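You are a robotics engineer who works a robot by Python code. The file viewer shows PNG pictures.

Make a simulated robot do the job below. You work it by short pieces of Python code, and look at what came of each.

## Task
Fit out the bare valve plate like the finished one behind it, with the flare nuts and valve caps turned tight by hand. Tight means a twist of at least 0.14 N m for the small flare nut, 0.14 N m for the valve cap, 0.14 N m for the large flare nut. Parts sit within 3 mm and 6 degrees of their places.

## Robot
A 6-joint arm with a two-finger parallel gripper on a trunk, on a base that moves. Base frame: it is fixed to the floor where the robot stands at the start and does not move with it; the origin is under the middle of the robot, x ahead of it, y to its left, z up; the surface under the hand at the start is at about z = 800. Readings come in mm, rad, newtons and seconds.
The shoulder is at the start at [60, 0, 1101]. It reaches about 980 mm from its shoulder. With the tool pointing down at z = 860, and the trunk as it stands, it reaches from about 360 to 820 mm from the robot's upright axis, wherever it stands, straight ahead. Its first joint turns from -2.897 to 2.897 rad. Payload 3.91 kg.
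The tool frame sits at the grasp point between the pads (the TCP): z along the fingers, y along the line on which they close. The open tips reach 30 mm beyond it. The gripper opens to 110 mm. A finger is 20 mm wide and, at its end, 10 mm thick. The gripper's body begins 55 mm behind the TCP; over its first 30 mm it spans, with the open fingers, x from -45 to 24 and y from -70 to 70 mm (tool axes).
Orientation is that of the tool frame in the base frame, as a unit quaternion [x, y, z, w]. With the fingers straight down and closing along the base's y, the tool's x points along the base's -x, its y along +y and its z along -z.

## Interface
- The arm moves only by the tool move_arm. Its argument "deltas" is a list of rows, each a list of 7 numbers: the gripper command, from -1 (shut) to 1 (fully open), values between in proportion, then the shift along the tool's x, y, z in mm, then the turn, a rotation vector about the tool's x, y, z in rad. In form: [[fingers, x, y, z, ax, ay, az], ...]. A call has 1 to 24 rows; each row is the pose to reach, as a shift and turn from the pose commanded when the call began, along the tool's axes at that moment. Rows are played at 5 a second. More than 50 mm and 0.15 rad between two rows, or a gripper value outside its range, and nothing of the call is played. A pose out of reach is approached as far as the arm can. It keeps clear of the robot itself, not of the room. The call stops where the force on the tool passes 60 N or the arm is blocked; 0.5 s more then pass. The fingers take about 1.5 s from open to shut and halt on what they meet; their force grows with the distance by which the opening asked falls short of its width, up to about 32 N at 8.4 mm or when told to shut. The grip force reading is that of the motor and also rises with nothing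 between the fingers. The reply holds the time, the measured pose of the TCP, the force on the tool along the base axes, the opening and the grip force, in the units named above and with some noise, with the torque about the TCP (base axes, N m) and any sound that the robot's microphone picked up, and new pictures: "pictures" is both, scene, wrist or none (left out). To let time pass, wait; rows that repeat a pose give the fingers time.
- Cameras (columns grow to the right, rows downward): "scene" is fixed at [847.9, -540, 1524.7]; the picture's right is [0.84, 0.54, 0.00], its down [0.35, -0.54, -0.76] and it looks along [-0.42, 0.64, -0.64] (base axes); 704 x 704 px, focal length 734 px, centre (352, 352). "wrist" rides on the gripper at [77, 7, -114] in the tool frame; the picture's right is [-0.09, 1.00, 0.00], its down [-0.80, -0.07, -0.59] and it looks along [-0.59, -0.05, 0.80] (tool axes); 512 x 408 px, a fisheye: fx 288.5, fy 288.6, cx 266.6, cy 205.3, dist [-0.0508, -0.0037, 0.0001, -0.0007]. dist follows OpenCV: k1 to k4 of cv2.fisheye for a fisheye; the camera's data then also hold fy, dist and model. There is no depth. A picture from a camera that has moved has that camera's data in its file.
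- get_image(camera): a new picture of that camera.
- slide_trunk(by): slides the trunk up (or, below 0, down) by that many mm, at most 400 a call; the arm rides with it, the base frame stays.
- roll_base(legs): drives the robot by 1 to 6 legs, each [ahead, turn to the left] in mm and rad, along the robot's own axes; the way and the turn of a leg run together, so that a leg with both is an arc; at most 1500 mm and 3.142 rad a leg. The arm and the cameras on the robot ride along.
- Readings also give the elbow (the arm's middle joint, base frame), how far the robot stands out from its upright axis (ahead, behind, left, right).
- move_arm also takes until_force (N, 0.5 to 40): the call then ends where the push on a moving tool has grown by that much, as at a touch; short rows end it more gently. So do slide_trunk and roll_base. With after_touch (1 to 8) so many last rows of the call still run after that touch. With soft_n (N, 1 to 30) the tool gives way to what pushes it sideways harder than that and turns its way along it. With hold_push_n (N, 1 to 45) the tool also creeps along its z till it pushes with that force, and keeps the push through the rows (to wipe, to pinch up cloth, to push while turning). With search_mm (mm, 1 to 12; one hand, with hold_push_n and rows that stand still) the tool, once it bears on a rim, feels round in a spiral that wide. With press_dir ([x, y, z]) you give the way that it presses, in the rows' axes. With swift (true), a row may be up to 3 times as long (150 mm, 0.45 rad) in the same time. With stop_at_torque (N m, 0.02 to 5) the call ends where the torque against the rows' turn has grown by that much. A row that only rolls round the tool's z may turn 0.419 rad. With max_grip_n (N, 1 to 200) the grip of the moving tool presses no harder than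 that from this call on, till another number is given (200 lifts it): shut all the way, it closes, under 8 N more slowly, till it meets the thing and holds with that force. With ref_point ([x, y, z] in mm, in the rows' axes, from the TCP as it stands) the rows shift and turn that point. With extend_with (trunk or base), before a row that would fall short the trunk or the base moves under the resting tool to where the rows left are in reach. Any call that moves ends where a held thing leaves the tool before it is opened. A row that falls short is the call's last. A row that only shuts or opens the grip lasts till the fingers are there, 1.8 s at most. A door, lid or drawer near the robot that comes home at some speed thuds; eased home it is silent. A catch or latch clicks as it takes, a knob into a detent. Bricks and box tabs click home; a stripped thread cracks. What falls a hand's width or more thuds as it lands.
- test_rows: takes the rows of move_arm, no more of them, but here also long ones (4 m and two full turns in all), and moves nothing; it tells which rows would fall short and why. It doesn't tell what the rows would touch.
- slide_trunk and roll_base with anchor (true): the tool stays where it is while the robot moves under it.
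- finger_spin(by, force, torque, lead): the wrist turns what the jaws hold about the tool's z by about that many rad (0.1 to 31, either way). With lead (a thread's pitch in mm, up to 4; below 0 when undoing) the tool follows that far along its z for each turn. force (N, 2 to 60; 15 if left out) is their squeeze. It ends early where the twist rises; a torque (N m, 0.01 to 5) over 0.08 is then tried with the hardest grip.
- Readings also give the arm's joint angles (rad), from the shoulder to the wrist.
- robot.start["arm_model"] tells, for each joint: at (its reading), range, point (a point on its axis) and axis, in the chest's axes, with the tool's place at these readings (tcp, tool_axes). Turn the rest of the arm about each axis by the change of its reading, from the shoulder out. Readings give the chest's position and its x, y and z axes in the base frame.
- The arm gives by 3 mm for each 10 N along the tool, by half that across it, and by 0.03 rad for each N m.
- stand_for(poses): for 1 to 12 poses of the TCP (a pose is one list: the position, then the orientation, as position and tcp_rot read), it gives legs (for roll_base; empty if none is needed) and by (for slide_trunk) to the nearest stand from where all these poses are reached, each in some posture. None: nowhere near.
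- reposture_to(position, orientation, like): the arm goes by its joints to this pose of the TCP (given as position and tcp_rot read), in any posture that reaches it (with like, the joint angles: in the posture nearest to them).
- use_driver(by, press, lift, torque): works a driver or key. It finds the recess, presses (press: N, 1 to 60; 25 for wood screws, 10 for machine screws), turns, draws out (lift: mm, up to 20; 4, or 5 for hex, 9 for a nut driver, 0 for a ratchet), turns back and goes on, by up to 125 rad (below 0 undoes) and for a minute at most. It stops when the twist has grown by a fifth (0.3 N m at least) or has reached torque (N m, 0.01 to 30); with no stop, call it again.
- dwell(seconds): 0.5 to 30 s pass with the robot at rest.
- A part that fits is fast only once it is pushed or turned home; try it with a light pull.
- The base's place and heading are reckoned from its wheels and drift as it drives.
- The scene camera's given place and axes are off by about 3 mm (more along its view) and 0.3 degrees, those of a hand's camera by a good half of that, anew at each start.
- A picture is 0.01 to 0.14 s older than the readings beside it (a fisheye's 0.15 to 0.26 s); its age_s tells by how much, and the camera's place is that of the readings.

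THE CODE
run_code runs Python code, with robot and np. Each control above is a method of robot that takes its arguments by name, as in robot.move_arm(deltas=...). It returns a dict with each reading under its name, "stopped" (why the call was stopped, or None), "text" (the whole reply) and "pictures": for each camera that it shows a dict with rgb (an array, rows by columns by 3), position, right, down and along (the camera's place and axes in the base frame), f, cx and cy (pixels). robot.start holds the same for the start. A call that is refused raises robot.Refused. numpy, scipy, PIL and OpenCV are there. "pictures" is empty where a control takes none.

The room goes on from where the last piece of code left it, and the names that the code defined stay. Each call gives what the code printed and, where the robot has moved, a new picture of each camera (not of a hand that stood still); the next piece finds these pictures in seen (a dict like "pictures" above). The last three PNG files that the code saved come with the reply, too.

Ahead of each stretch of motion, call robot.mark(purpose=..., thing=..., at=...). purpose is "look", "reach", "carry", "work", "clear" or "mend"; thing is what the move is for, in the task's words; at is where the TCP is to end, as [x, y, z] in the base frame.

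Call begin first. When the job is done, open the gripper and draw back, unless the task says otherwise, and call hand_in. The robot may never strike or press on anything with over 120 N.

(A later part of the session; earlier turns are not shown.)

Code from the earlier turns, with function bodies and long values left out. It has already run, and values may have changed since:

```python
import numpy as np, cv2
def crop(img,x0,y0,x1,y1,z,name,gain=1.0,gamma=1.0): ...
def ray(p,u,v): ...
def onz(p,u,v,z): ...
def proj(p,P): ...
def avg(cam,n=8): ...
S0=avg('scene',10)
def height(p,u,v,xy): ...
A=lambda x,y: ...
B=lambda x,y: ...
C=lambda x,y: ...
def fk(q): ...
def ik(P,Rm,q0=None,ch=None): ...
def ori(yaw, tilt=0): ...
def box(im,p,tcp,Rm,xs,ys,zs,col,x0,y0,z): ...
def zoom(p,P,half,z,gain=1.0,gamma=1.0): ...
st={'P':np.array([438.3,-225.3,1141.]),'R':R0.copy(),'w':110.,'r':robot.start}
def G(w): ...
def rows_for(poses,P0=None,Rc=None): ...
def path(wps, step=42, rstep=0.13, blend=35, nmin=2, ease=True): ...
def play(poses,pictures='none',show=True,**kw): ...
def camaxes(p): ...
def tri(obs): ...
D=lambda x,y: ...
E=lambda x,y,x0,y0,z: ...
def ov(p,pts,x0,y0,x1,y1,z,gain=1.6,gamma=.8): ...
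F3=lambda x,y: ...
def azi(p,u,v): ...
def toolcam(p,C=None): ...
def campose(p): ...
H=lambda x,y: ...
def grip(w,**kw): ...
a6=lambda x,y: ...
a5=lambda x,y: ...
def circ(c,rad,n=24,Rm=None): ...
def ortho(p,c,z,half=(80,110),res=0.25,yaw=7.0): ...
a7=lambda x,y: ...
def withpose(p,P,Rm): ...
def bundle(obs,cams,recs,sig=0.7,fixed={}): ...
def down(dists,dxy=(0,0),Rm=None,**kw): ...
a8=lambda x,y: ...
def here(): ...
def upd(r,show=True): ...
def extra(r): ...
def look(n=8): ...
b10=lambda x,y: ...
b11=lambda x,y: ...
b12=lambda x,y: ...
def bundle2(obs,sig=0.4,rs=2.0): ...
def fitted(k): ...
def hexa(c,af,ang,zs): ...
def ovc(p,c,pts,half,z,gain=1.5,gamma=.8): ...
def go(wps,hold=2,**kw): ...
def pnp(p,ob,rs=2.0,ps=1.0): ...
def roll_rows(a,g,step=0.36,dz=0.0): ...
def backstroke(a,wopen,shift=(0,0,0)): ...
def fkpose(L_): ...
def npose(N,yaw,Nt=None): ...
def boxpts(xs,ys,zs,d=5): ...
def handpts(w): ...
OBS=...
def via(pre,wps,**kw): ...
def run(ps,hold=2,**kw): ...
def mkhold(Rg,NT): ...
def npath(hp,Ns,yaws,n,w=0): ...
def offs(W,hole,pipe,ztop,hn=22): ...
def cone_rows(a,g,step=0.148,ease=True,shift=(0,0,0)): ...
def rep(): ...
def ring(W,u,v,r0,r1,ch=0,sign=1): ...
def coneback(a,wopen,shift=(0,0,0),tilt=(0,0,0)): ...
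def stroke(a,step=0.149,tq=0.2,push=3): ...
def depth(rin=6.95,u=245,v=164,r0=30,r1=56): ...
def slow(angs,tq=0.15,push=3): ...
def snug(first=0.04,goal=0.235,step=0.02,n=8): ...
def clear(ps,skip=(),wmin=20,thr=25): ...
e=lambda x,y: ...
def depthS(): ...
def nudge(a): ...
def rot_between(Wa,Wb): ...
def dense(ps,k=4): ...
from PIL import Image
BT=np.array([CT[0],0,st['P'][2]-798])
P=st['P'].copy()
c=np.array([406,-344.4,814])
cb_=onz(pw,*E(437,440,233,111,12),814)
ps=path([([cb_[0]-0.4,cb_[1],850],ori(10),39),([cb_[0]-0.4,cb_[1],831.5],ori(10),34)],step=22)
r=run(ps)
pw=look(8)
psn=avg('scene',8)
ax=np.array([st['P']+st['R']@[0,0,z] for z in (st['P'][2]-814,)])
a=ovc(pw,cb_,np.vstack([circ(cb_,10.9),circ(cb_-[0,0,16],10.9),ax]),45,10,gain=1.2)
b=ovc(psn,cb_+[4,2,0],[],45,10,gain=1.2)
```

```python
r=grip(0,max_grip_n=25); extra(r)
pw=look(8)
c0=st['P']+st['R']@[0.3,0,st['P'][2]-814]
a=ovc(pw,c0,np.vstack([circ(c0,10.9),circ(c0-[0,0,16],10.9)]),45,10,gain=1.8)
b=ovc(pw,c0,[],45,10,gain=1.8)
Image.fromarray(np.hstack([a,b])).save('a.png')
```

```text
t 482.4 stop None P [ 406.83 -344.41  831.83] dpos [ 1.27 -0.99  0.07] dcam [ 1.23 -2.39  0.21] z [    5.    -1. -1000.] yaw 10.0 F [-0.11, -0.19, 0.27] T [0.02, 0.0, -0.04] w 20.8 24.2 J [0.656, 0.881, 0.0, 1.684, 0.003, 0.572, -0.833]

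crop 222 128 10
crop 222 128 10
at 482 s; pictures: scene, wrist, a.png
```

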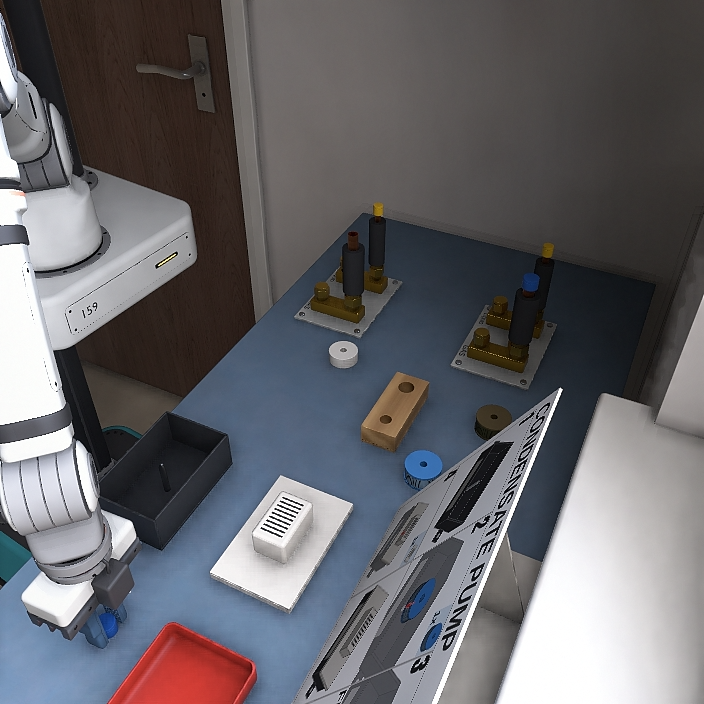

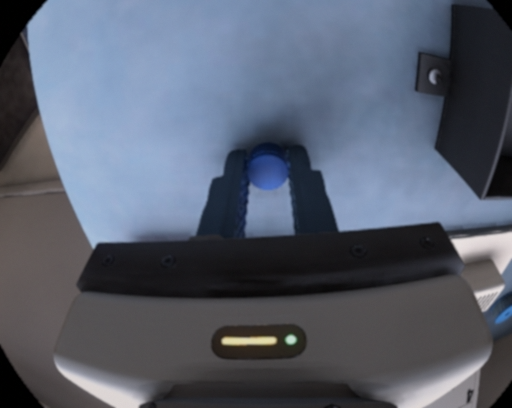

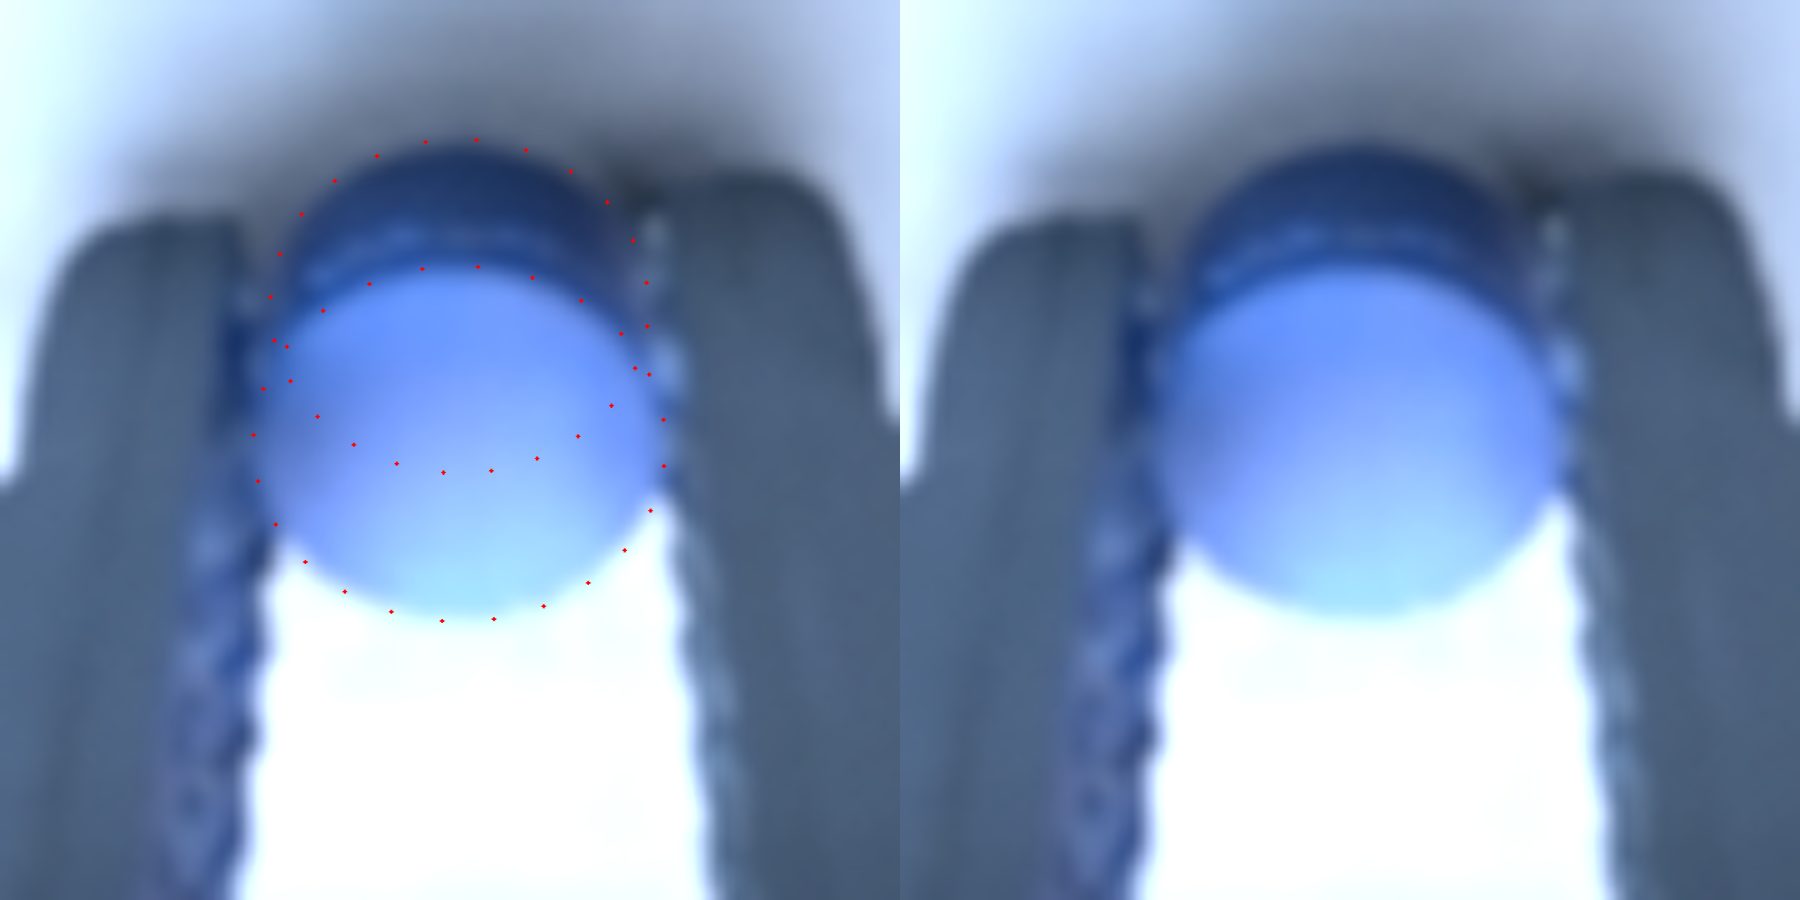

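```python
BT=np.array([0.4,0,33.8])
robot.mark(purpose='carry',thing='large (blue) dust cap',at=[330.8,250.4,981])
Rg=ori(33); tgt=np.array([330.4,250.2,967])-Rg@BT; print(tgt)
P=st['P'].copy(); OBS.pop('blue',None)
ps=path([(P+[0,0,85],ori(10),0),([392,-220,970],ori(14),0),([342,150,1022],ori(30),0),(tgt+[1,-12,24],Rg,0),(tgt+[0,0,14],Rg,0),(tgt,Rg,0)],step=46,blend=30)
clear(ps,wmin=21)
for p_,R_,w_ in ps[-5:]: print(np.round(p_+R_@BT))
r=run(ps); extra(r)
pw=look(10); psn=avg('scene',12)
b=st['P']+st['R']@BT; print(b)
a=ovc(pw,b,np.vstack([circ([330.4,250.2,961],7.9,12),circ([330.4,250.2,937.5],7.9,12)]),42,10,gain=2); c=ovc(psn,[334,252,961],[],28,15,gain=2)
Image.fromarray(np.hstack([a,c])).save('a.png')
```

```text
[ 330.74  250.42 1000.8 ]
{('pipeL', 'finger'): (10.0, 17)}
[344. 135. 986.]
[338. 178. 989.]
[334. 220. 989.]
[331. 247. 980.]
[330. 250. 967.]
t 486.5 stop None P [329.64 250.43 998.92] dpos [-0.34 -0.13  0.88] dcam [-0.29 -2.62  1.83] z [    1.     1. -1000.] yaw 33.2 F [-0.32, 0.58, -0.73] T [-0.02, 0.04, -0.02] w 20.8 23.8 J [-0.59, 0.367, 0.0, 2.068, 0.0, 0.705, 0.01]

[329.35 250.24 965.12]
crop 225 117 10
crop 324 204 15
at 487 s; pictures: scene, wrist, a.png
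```

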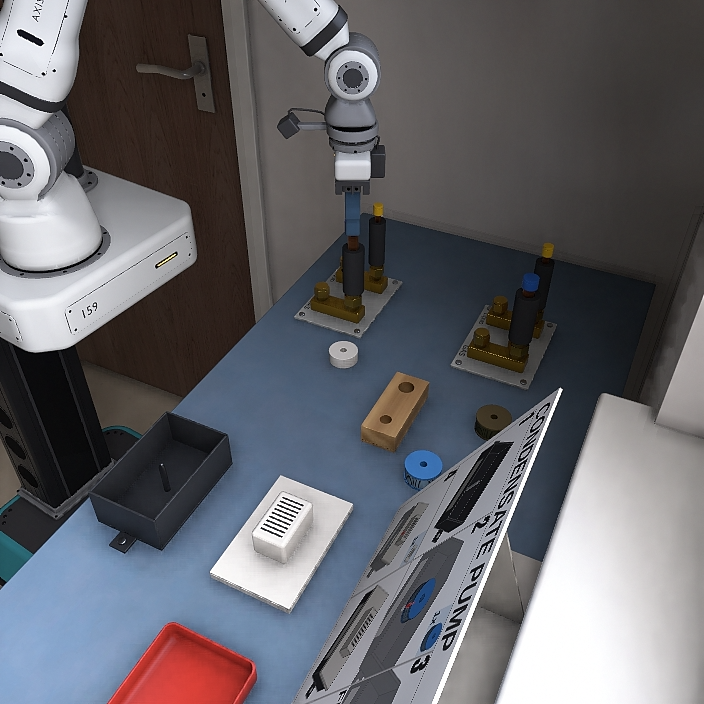

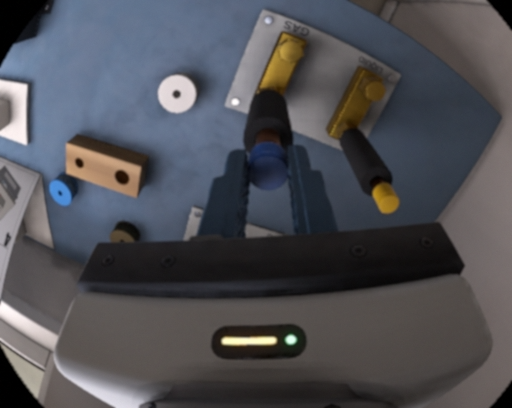

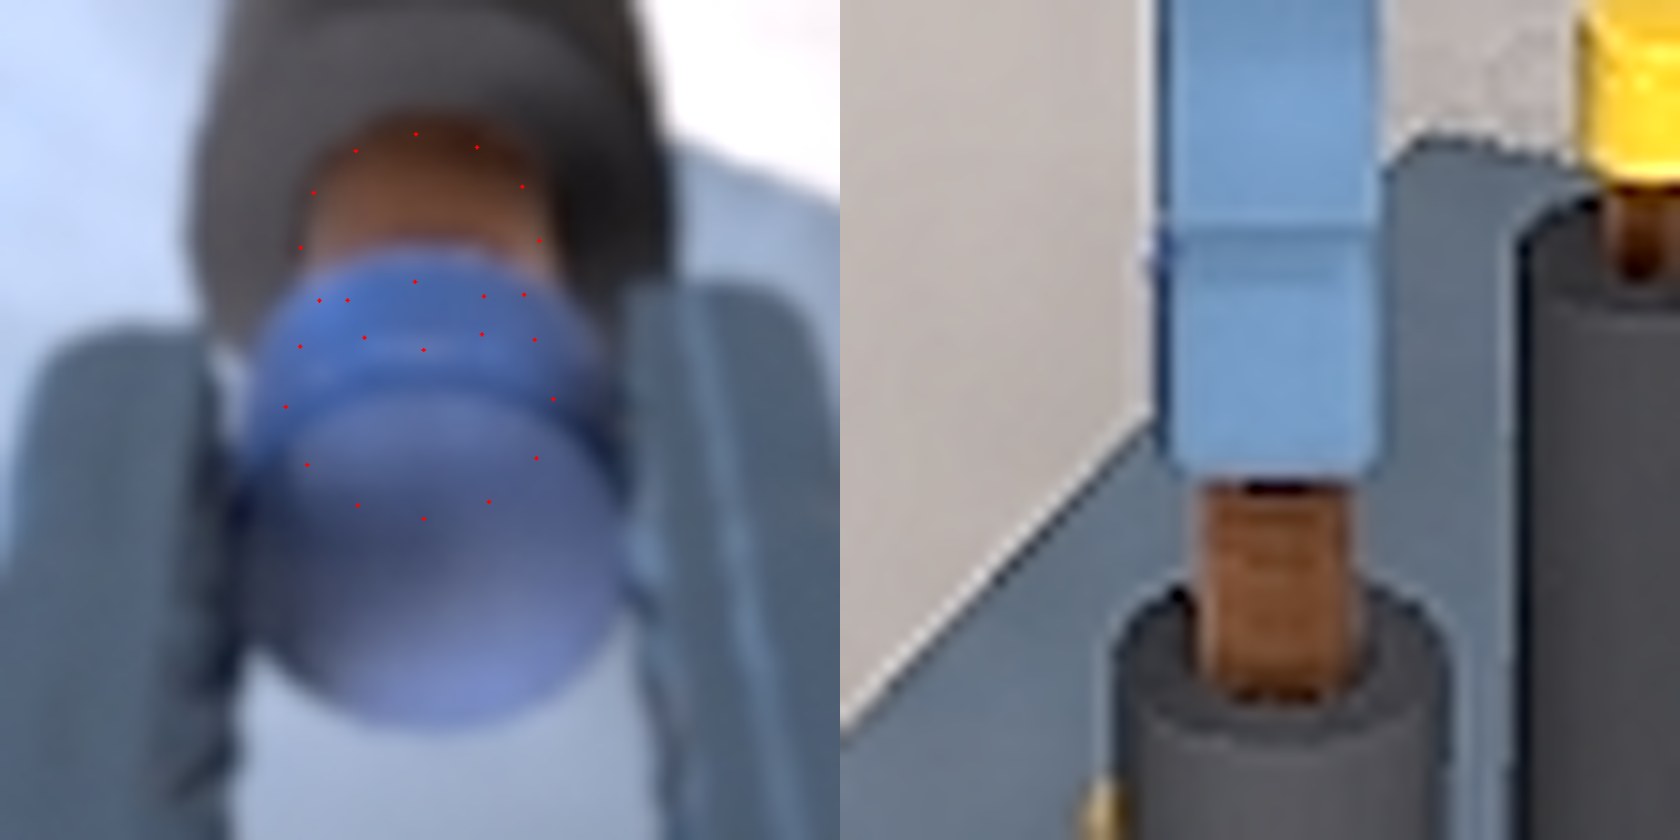

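```python
r=down([1.0,2.5,4,6,9,12,15,18,21],(0.4,0.5),until_force=3.5); extra(r)
pw=look(8); psn=avg('scene',10)
b=st['P']+st['R']@BT; print(b)
a=ovc(pw,b,[],42,10,gain=2); c=ovc(psn,[334,252,961],[],28,15,gain=2)
Image.fromarray(np.hstack([a,c])).save('a.png')
```

```text
t 489.1 stop stopped in row 9: the force on the tool changed by as much as was asked; the commanded pose now lies on the row's line, as far along as the tool got P [331.06 251.38 980.03] dpos [ 0.34 -0.98  0.27] dcam [-0.21 -1.83  1.17] z [    1.     1. -1000.] yaw 33.2 F [-0.3, 0.7, 1.6] T [0.01, 0.01, 0.03] w 20.8 23.2 J [-0.59, 0.405, 0.0, 2.075, 0.0, 0.66, 0.01]
stopped in row 9: the force on the tool changed by as much as was asked; the commanded pose now lies on the row's line, as far along as the tool got
[330.78 251.19 946.23]
crop 225 117 10
crop 324 204 15
at 489 s; pictures: scene, wrist, a.png
```

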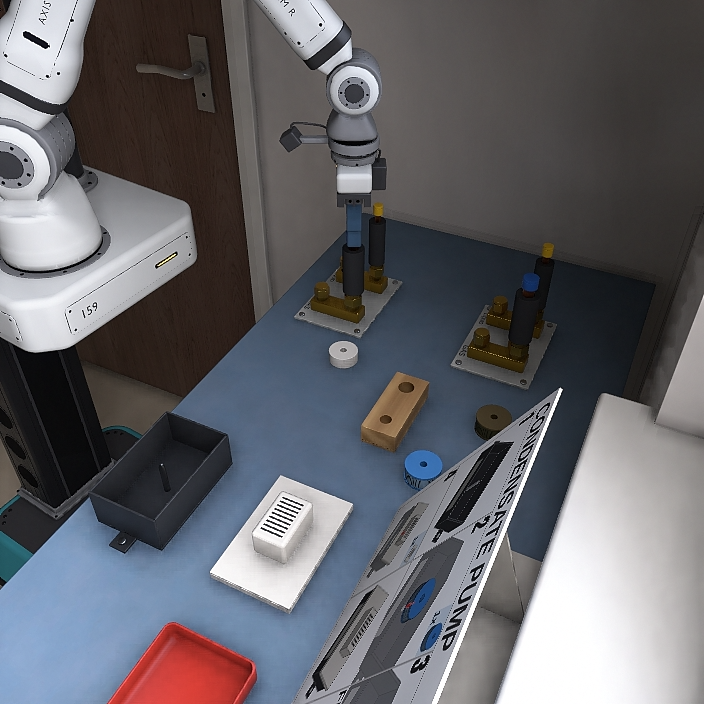

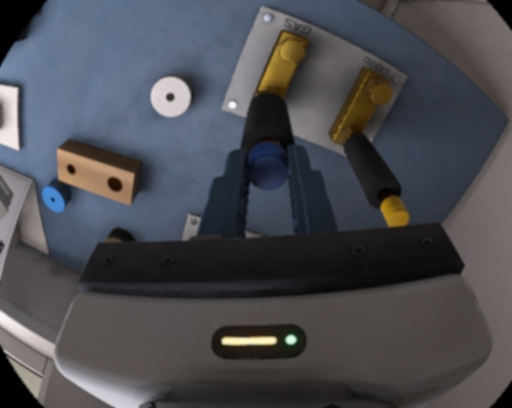

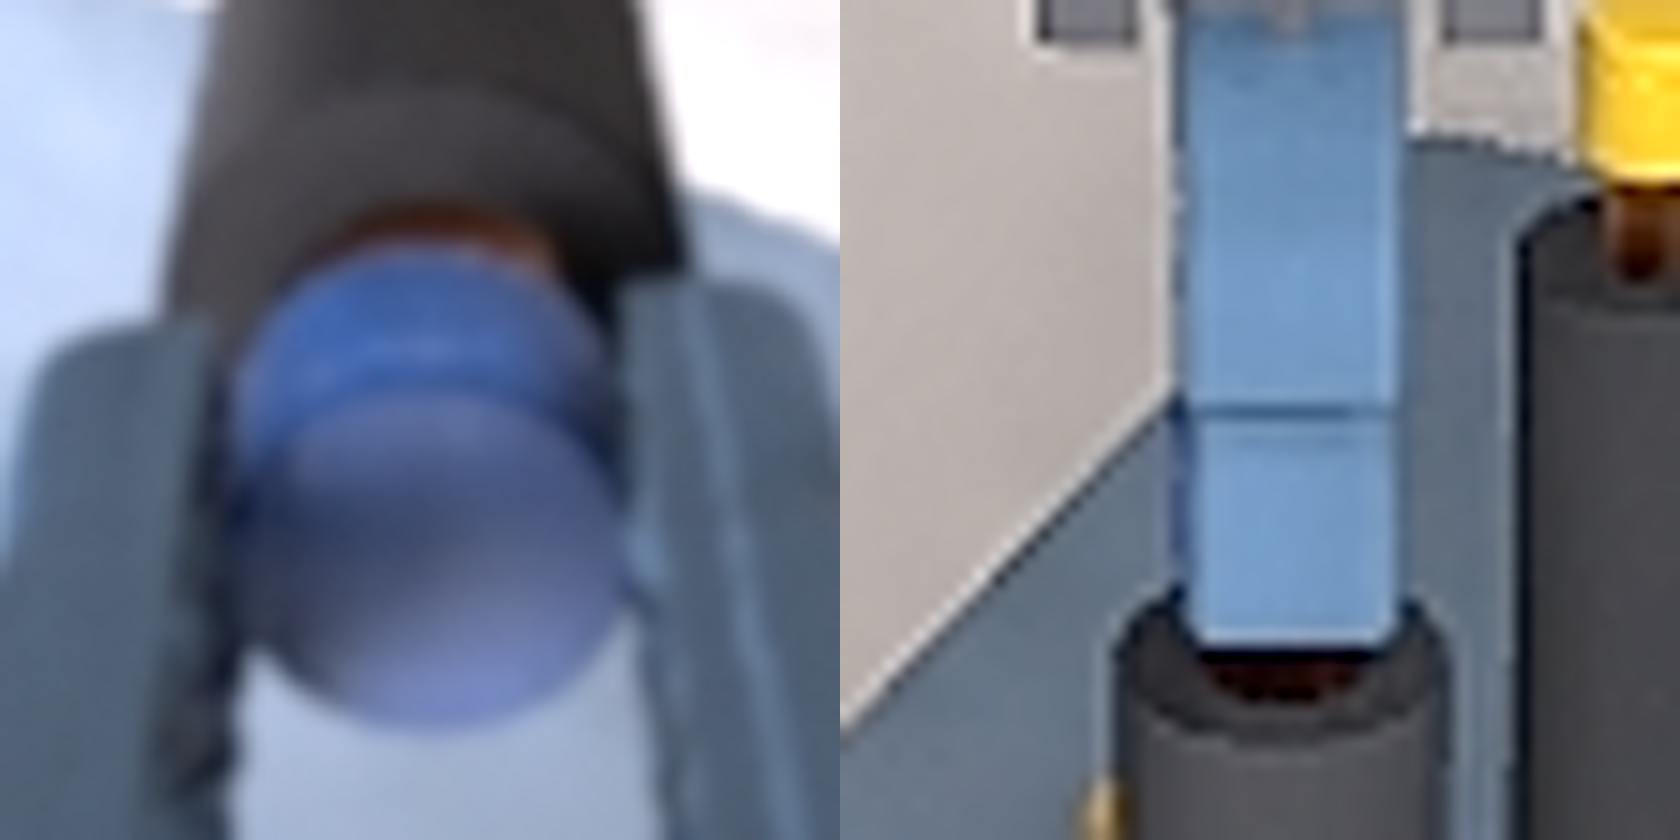

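```python
robot.mark(purpose='work',thing='large (blue) dust cap',at=[330.7,251,979.5])
r=down([1.5,3,4.5,6,7.5],(-0.4,-0.3),until_force=15); extra(r)
pw=look(8); psn=avg('scene',10)
b=st['P']+st['R']@BT; print(b)
a=ovc(pw,b,[],42,10,gain=2); c=ovc(psn,[334,252,961],[],28,15,gain=2)
Image.fromarray(np.hstack([a,c])).save('a.png')
```

```text
t 490.9 stop stopped in row 5: the force on the tool changed by as much as was asked; the commanded pose now lies on the row's line, as far along as the tool got P [330.05 251.33 980.48] dpos [ 0.55 -1.03 -0.18] dcam [ 0.12 -2.45  2.03] z [    8.     3. -1000.] yaw 33.3 F [0.0, -0.1, 3.9] T [-0.05, 0.02, -0.01] w 20.8 23.7 J [-0.592, 0.4, 0.0, 2.082, -0.003, 0.651, 0.014]
heard: snap
stopped in row 5: the force on the tool changed by as much as was asked; the commanded pose now lies on the row's line, as far along as the tool got
[329.99 251.23 946.68]
crop 225 117 10
crop 324 204 15
at 491 s; pictures: scene, wrist, a.png
```

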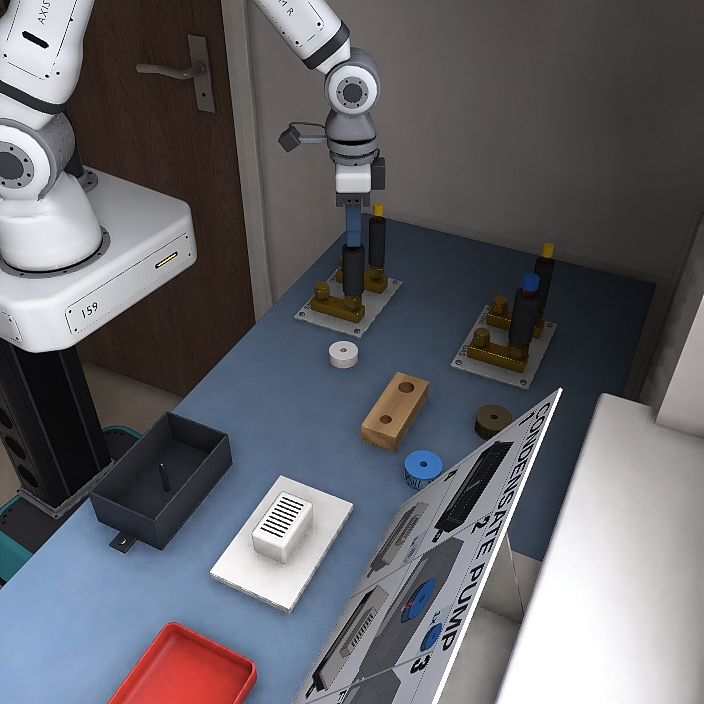

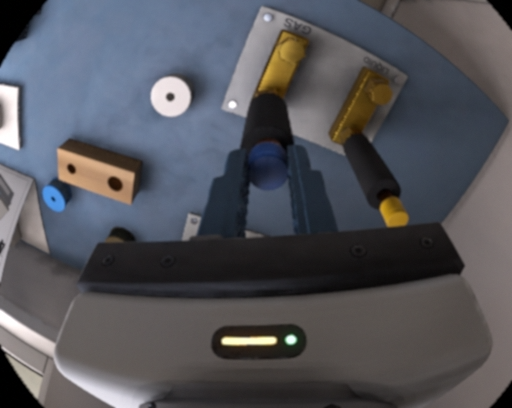

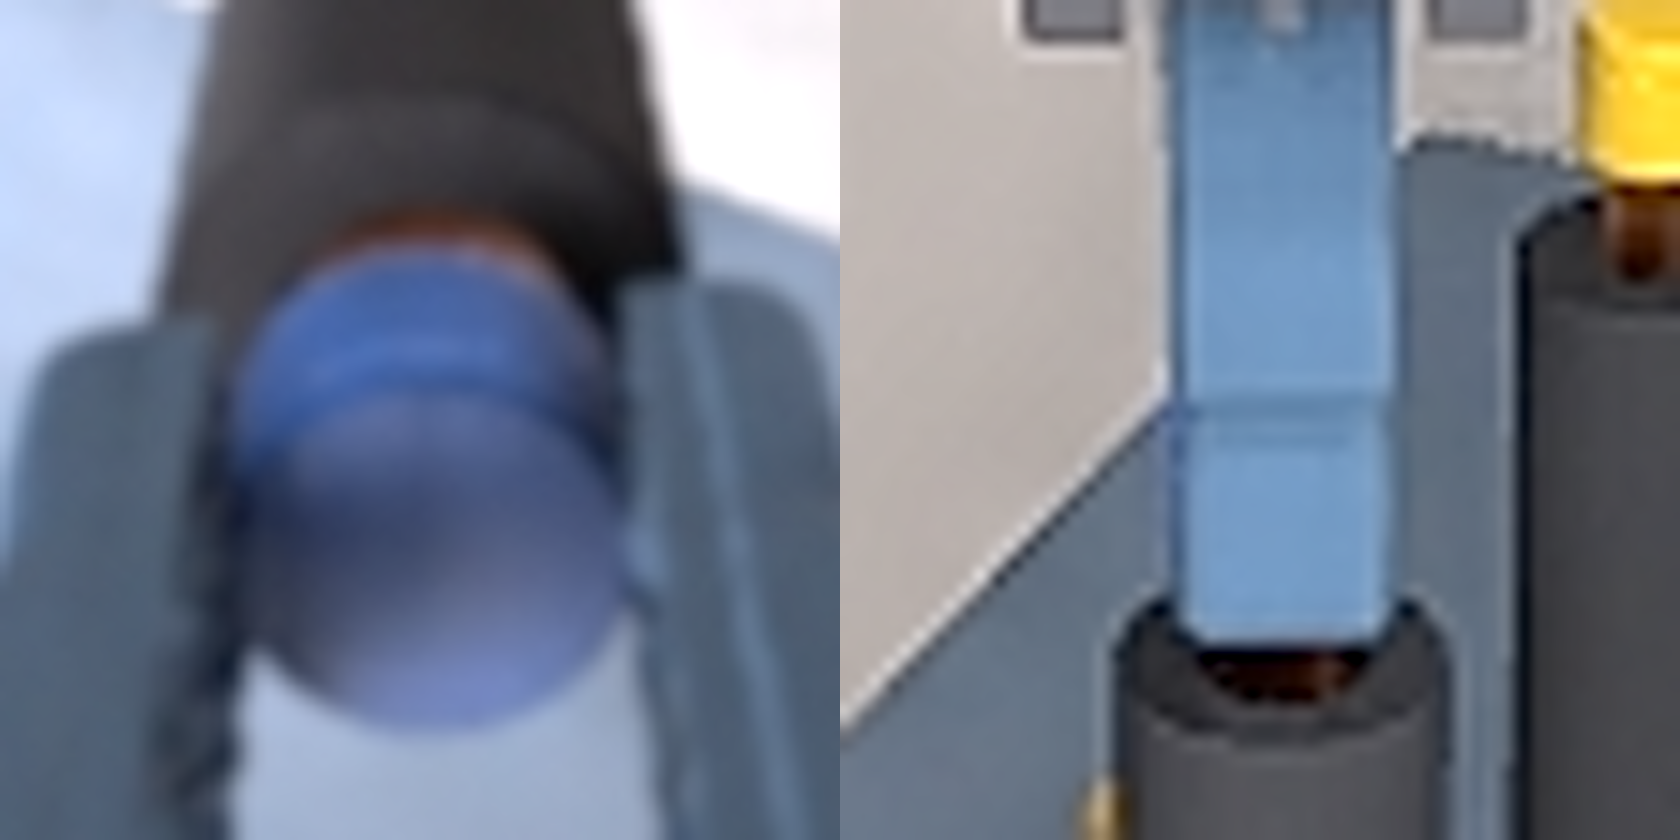

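```python
robot.mark(purpose='clear',thing='large (blue) dust cap',at=[335,190,1100])
grip(40,max_grip_n=200)
P=st['P'].copy()
ps=path([(P+[0,0,60],st['R'],52),([335,190,1100],ori(33),100)],step=40,blend=25)
OBS['pipeL']=(330.5,250.5,11,964); clear(ps)
r=run(ps,hold=3); extra(r)
pw=look(10); psn=avg('scene',16)
a=ov(psn,[],290,190,410,340,7,gain=1.9); b=ov(psn,[],447,237,567,387,7,gain=2.1)
Image.fromarray(np.hstack([a,b])).save('a.png')
Image.fromarray(ov(pw,[],150,0,450,240,4,gain=1.4)).save('b.png')
```

```text
t 491.6 stop None P [329.54 250.99 979.  ] dpos [ 1.16 -0.79  1.  ] dcam [ 0.81 -3.2   0.72] z [    1.    -2. -1000.] yaw 33.3 F [0.25, 0.0, 1.12] T [-0.01, -0.01, 0.0] w 40.2 0.1 J [-0.592, 0.405, 0.0, 2.079, -0.003, 0.658, 0.014]
{('pipeL', 'finger'): (10.1, 0)}
t 493.5 stop None P [ 334.08  189.23 1098.93] dpos [-0.18  0.17  0.57] dcam [-0.33 -1.75  1.55] z [   -3.    -1. -1000.] yaw 32.9 F [-0.09, 0.06, -0.11] T [0.0, -0.01, 0.01] w 100.4 0.1 J [-0.463, 0.157, 0.0, 2.04, 0.0, 0.948, -0.112]
at 494 s; pictures: scene, wrist, a.png, b.png
```

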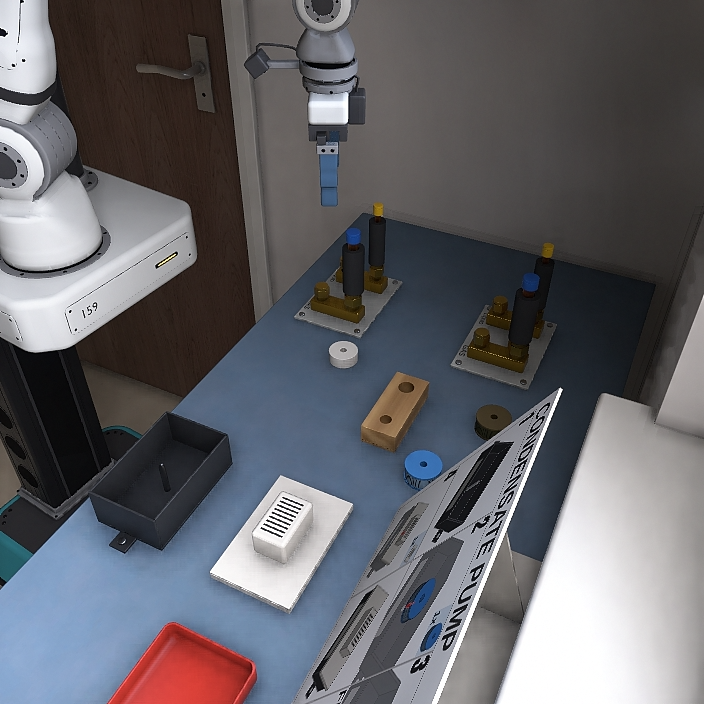

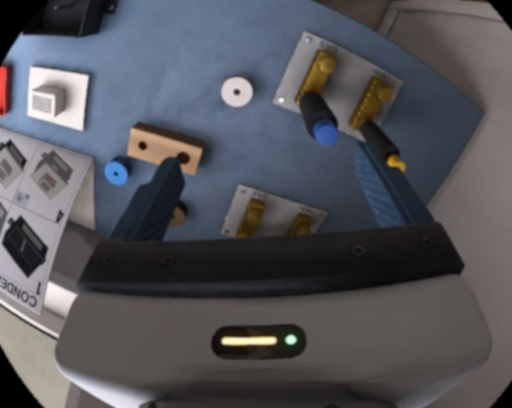

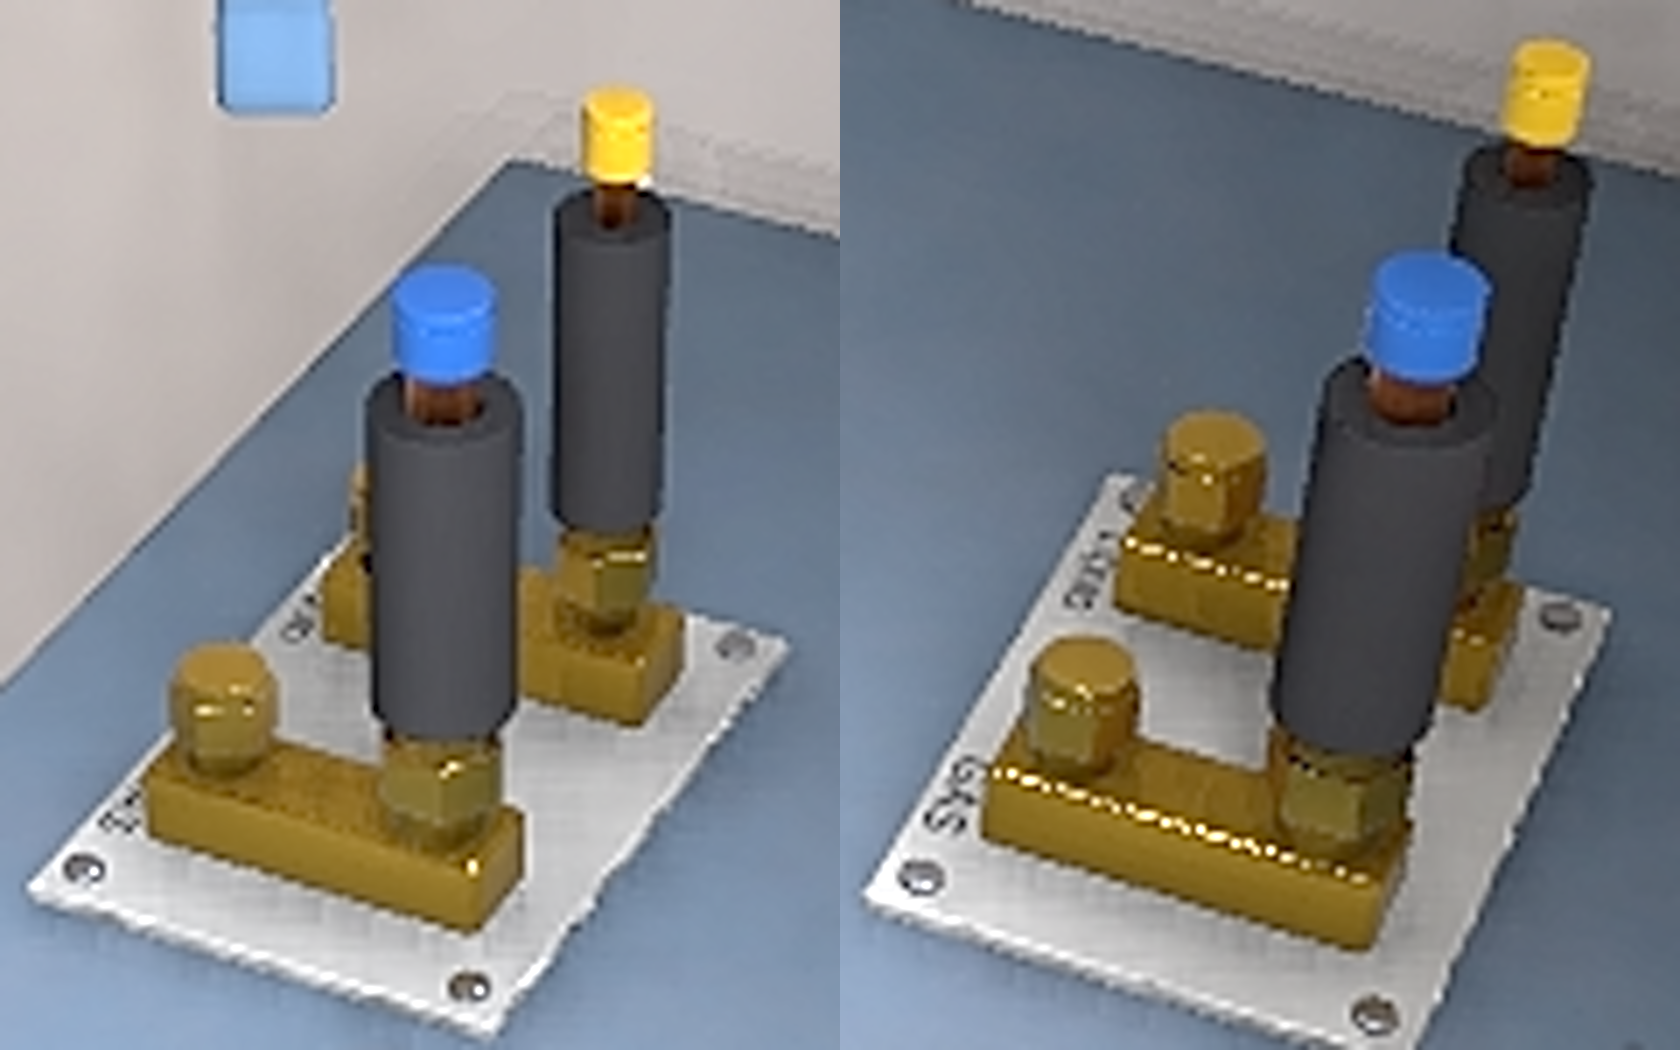

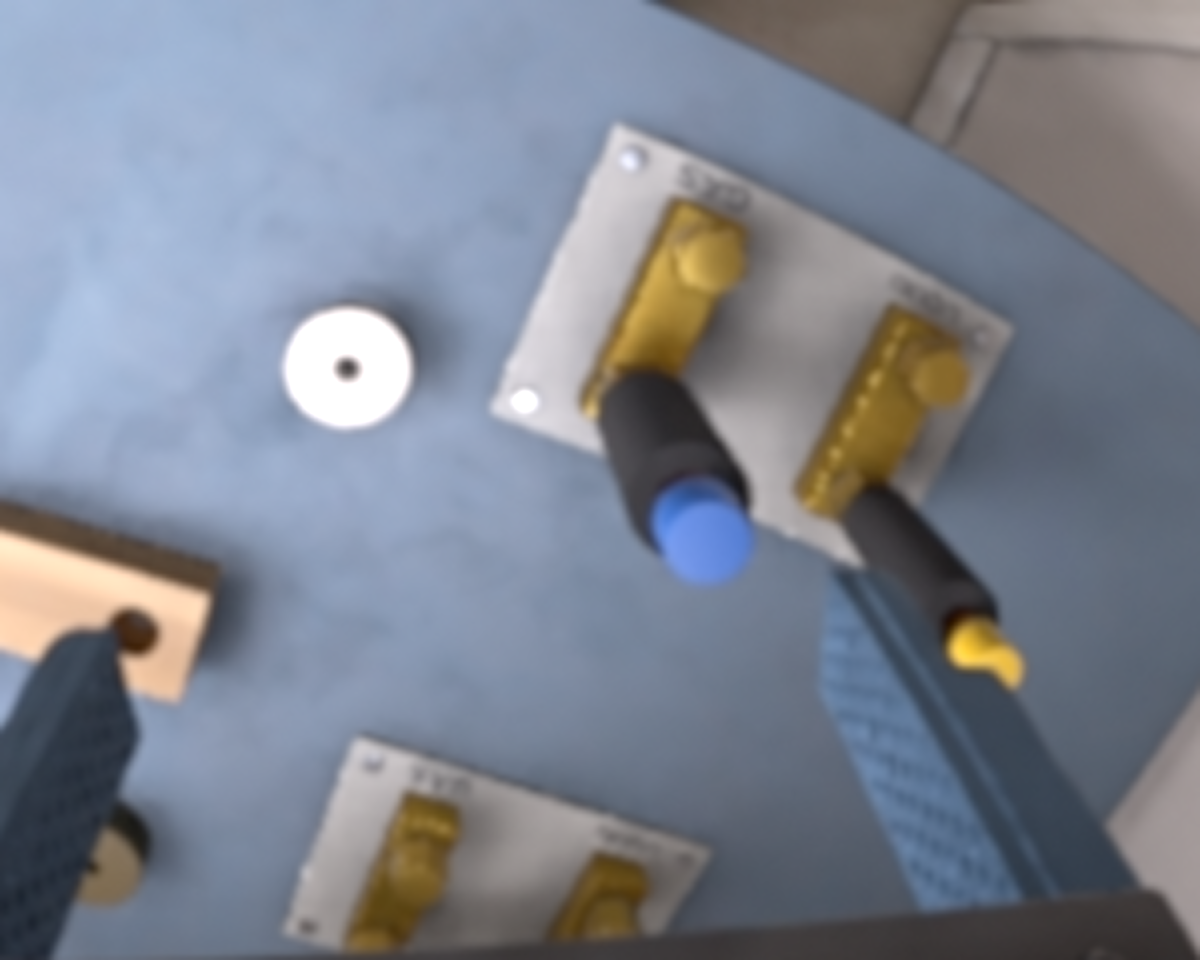

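```python
from scipy.optimize import least_squares
def pa(x,y): return E(x,y,290,190,7)
def pf(x,y): return E(x-840,y,447,237,7)
sa=np.array([onz(psn,*pa(*q),805) for q in ((83,868),(468,986),(736,645))])
sf=np.array([onz(psn,*pf(*q),805) for q in ((921,878),(1374,1014),(1560,616))])
print(sa,sf,sf-sa)
d=(sf-sa).mean(0)
def hz(uv,xy):
    o=least_squares(lambda z:proj(psn,[xy[0],xy[1],z[0]])[0]-uv,[900.]); return round(o.x[0],1),np.round(o.fun,1)
g=onz(psn,*pa(444,291),964.5)[:2]; l=onz(psn,*pa(619,107),964.5)[:2]; v=onz(psn,*pa(222,672),850)[:2]
for n,qa,qf,xy in (('blue top',(444,291),(1430,282),g),('yellow top',(619,107),(1551,60),l),('sleeveL top',(444,407),(1408,403),g),('sleeveS top',(612,217),(1527,173),l),('valve cap',(222,672),(1085,664),v)):
    print(n,hz(pa(*qa),xy),hz(pf(*qf),xy+d[:2]))
s0=S0['rgb'] if isinstance(S0,dict) else S0
Image.fromarray(np.hstack([np.clip(s0,0,255).astype(np.uint8),np.clip(psn['rgb'],0,255).astype(np.uint8)])).save('a.png')
```

```text
[[260.64 213.3  805.  ]
 [359.36 224.92 805.  ]
 [341.69 374.03 805.  ]] [[528.36 243.95 805.  ]
 [626.76 256.41 805.  ]
 [609.18 405.12 805.  ]] [[267.72  30.65   0.  ]
 [267.4   31.49   0.  ]
 [267.48  31.09   0.  ]]
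blue top (np.float64(964.5), array([0., 0.])) (np.float64(964.6), array([1.1, 0.2]))
yellow top (np.float64(964.5), array([0., 0.])) (np.float64(965.5), array([0.9, 0.2]))
sleeveL top (np.float64(936.0), array([0., 0.])) (np.float64(936.0), array([1. , 0.2]))
sleeveS top (np.float64(936.7), array([0.6, 0. ])) (np.float64(938.1), array([1. , 0.2]))
valve cap (np.float64(850.0), array([ 0., -0.])) (np.float64(851.2), array([0.8, 0.1]))
at 494 s; pictures: a.png
```

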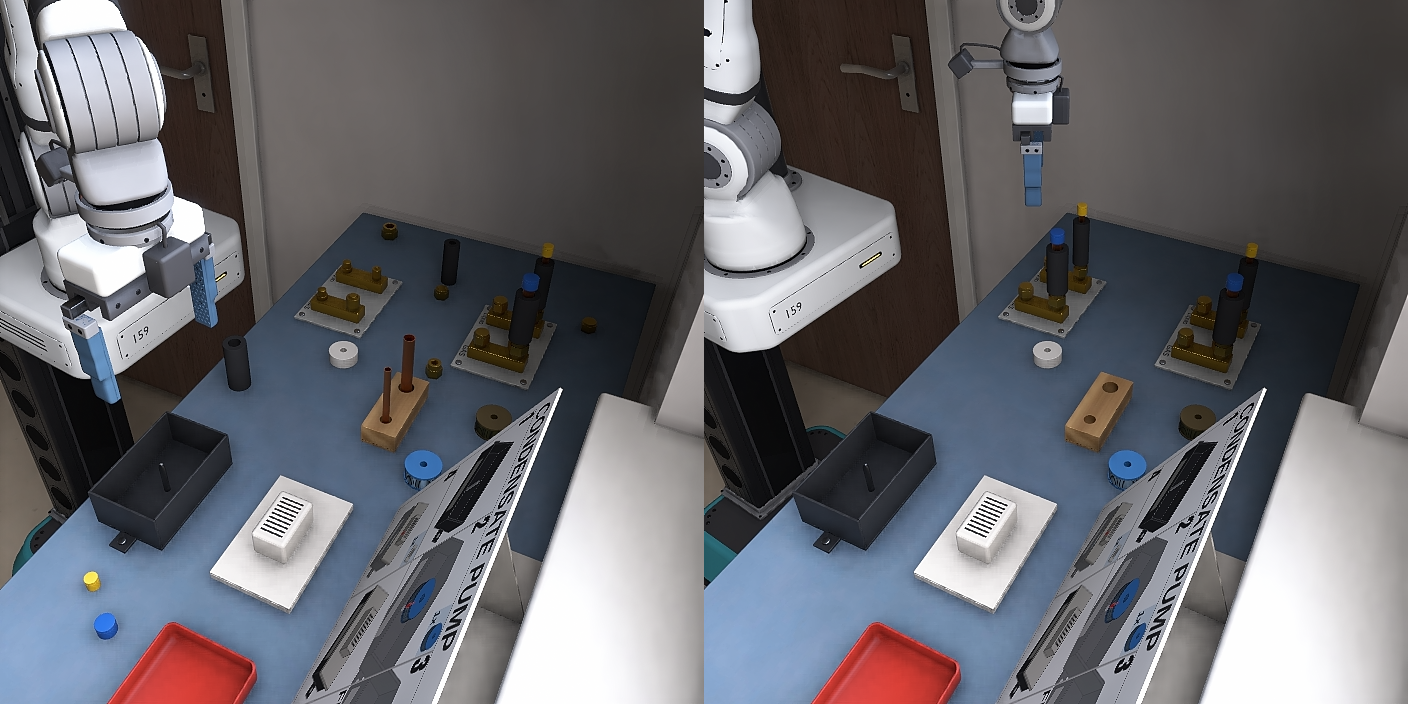

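Request:
hand_in()

```text
Handed in.
```

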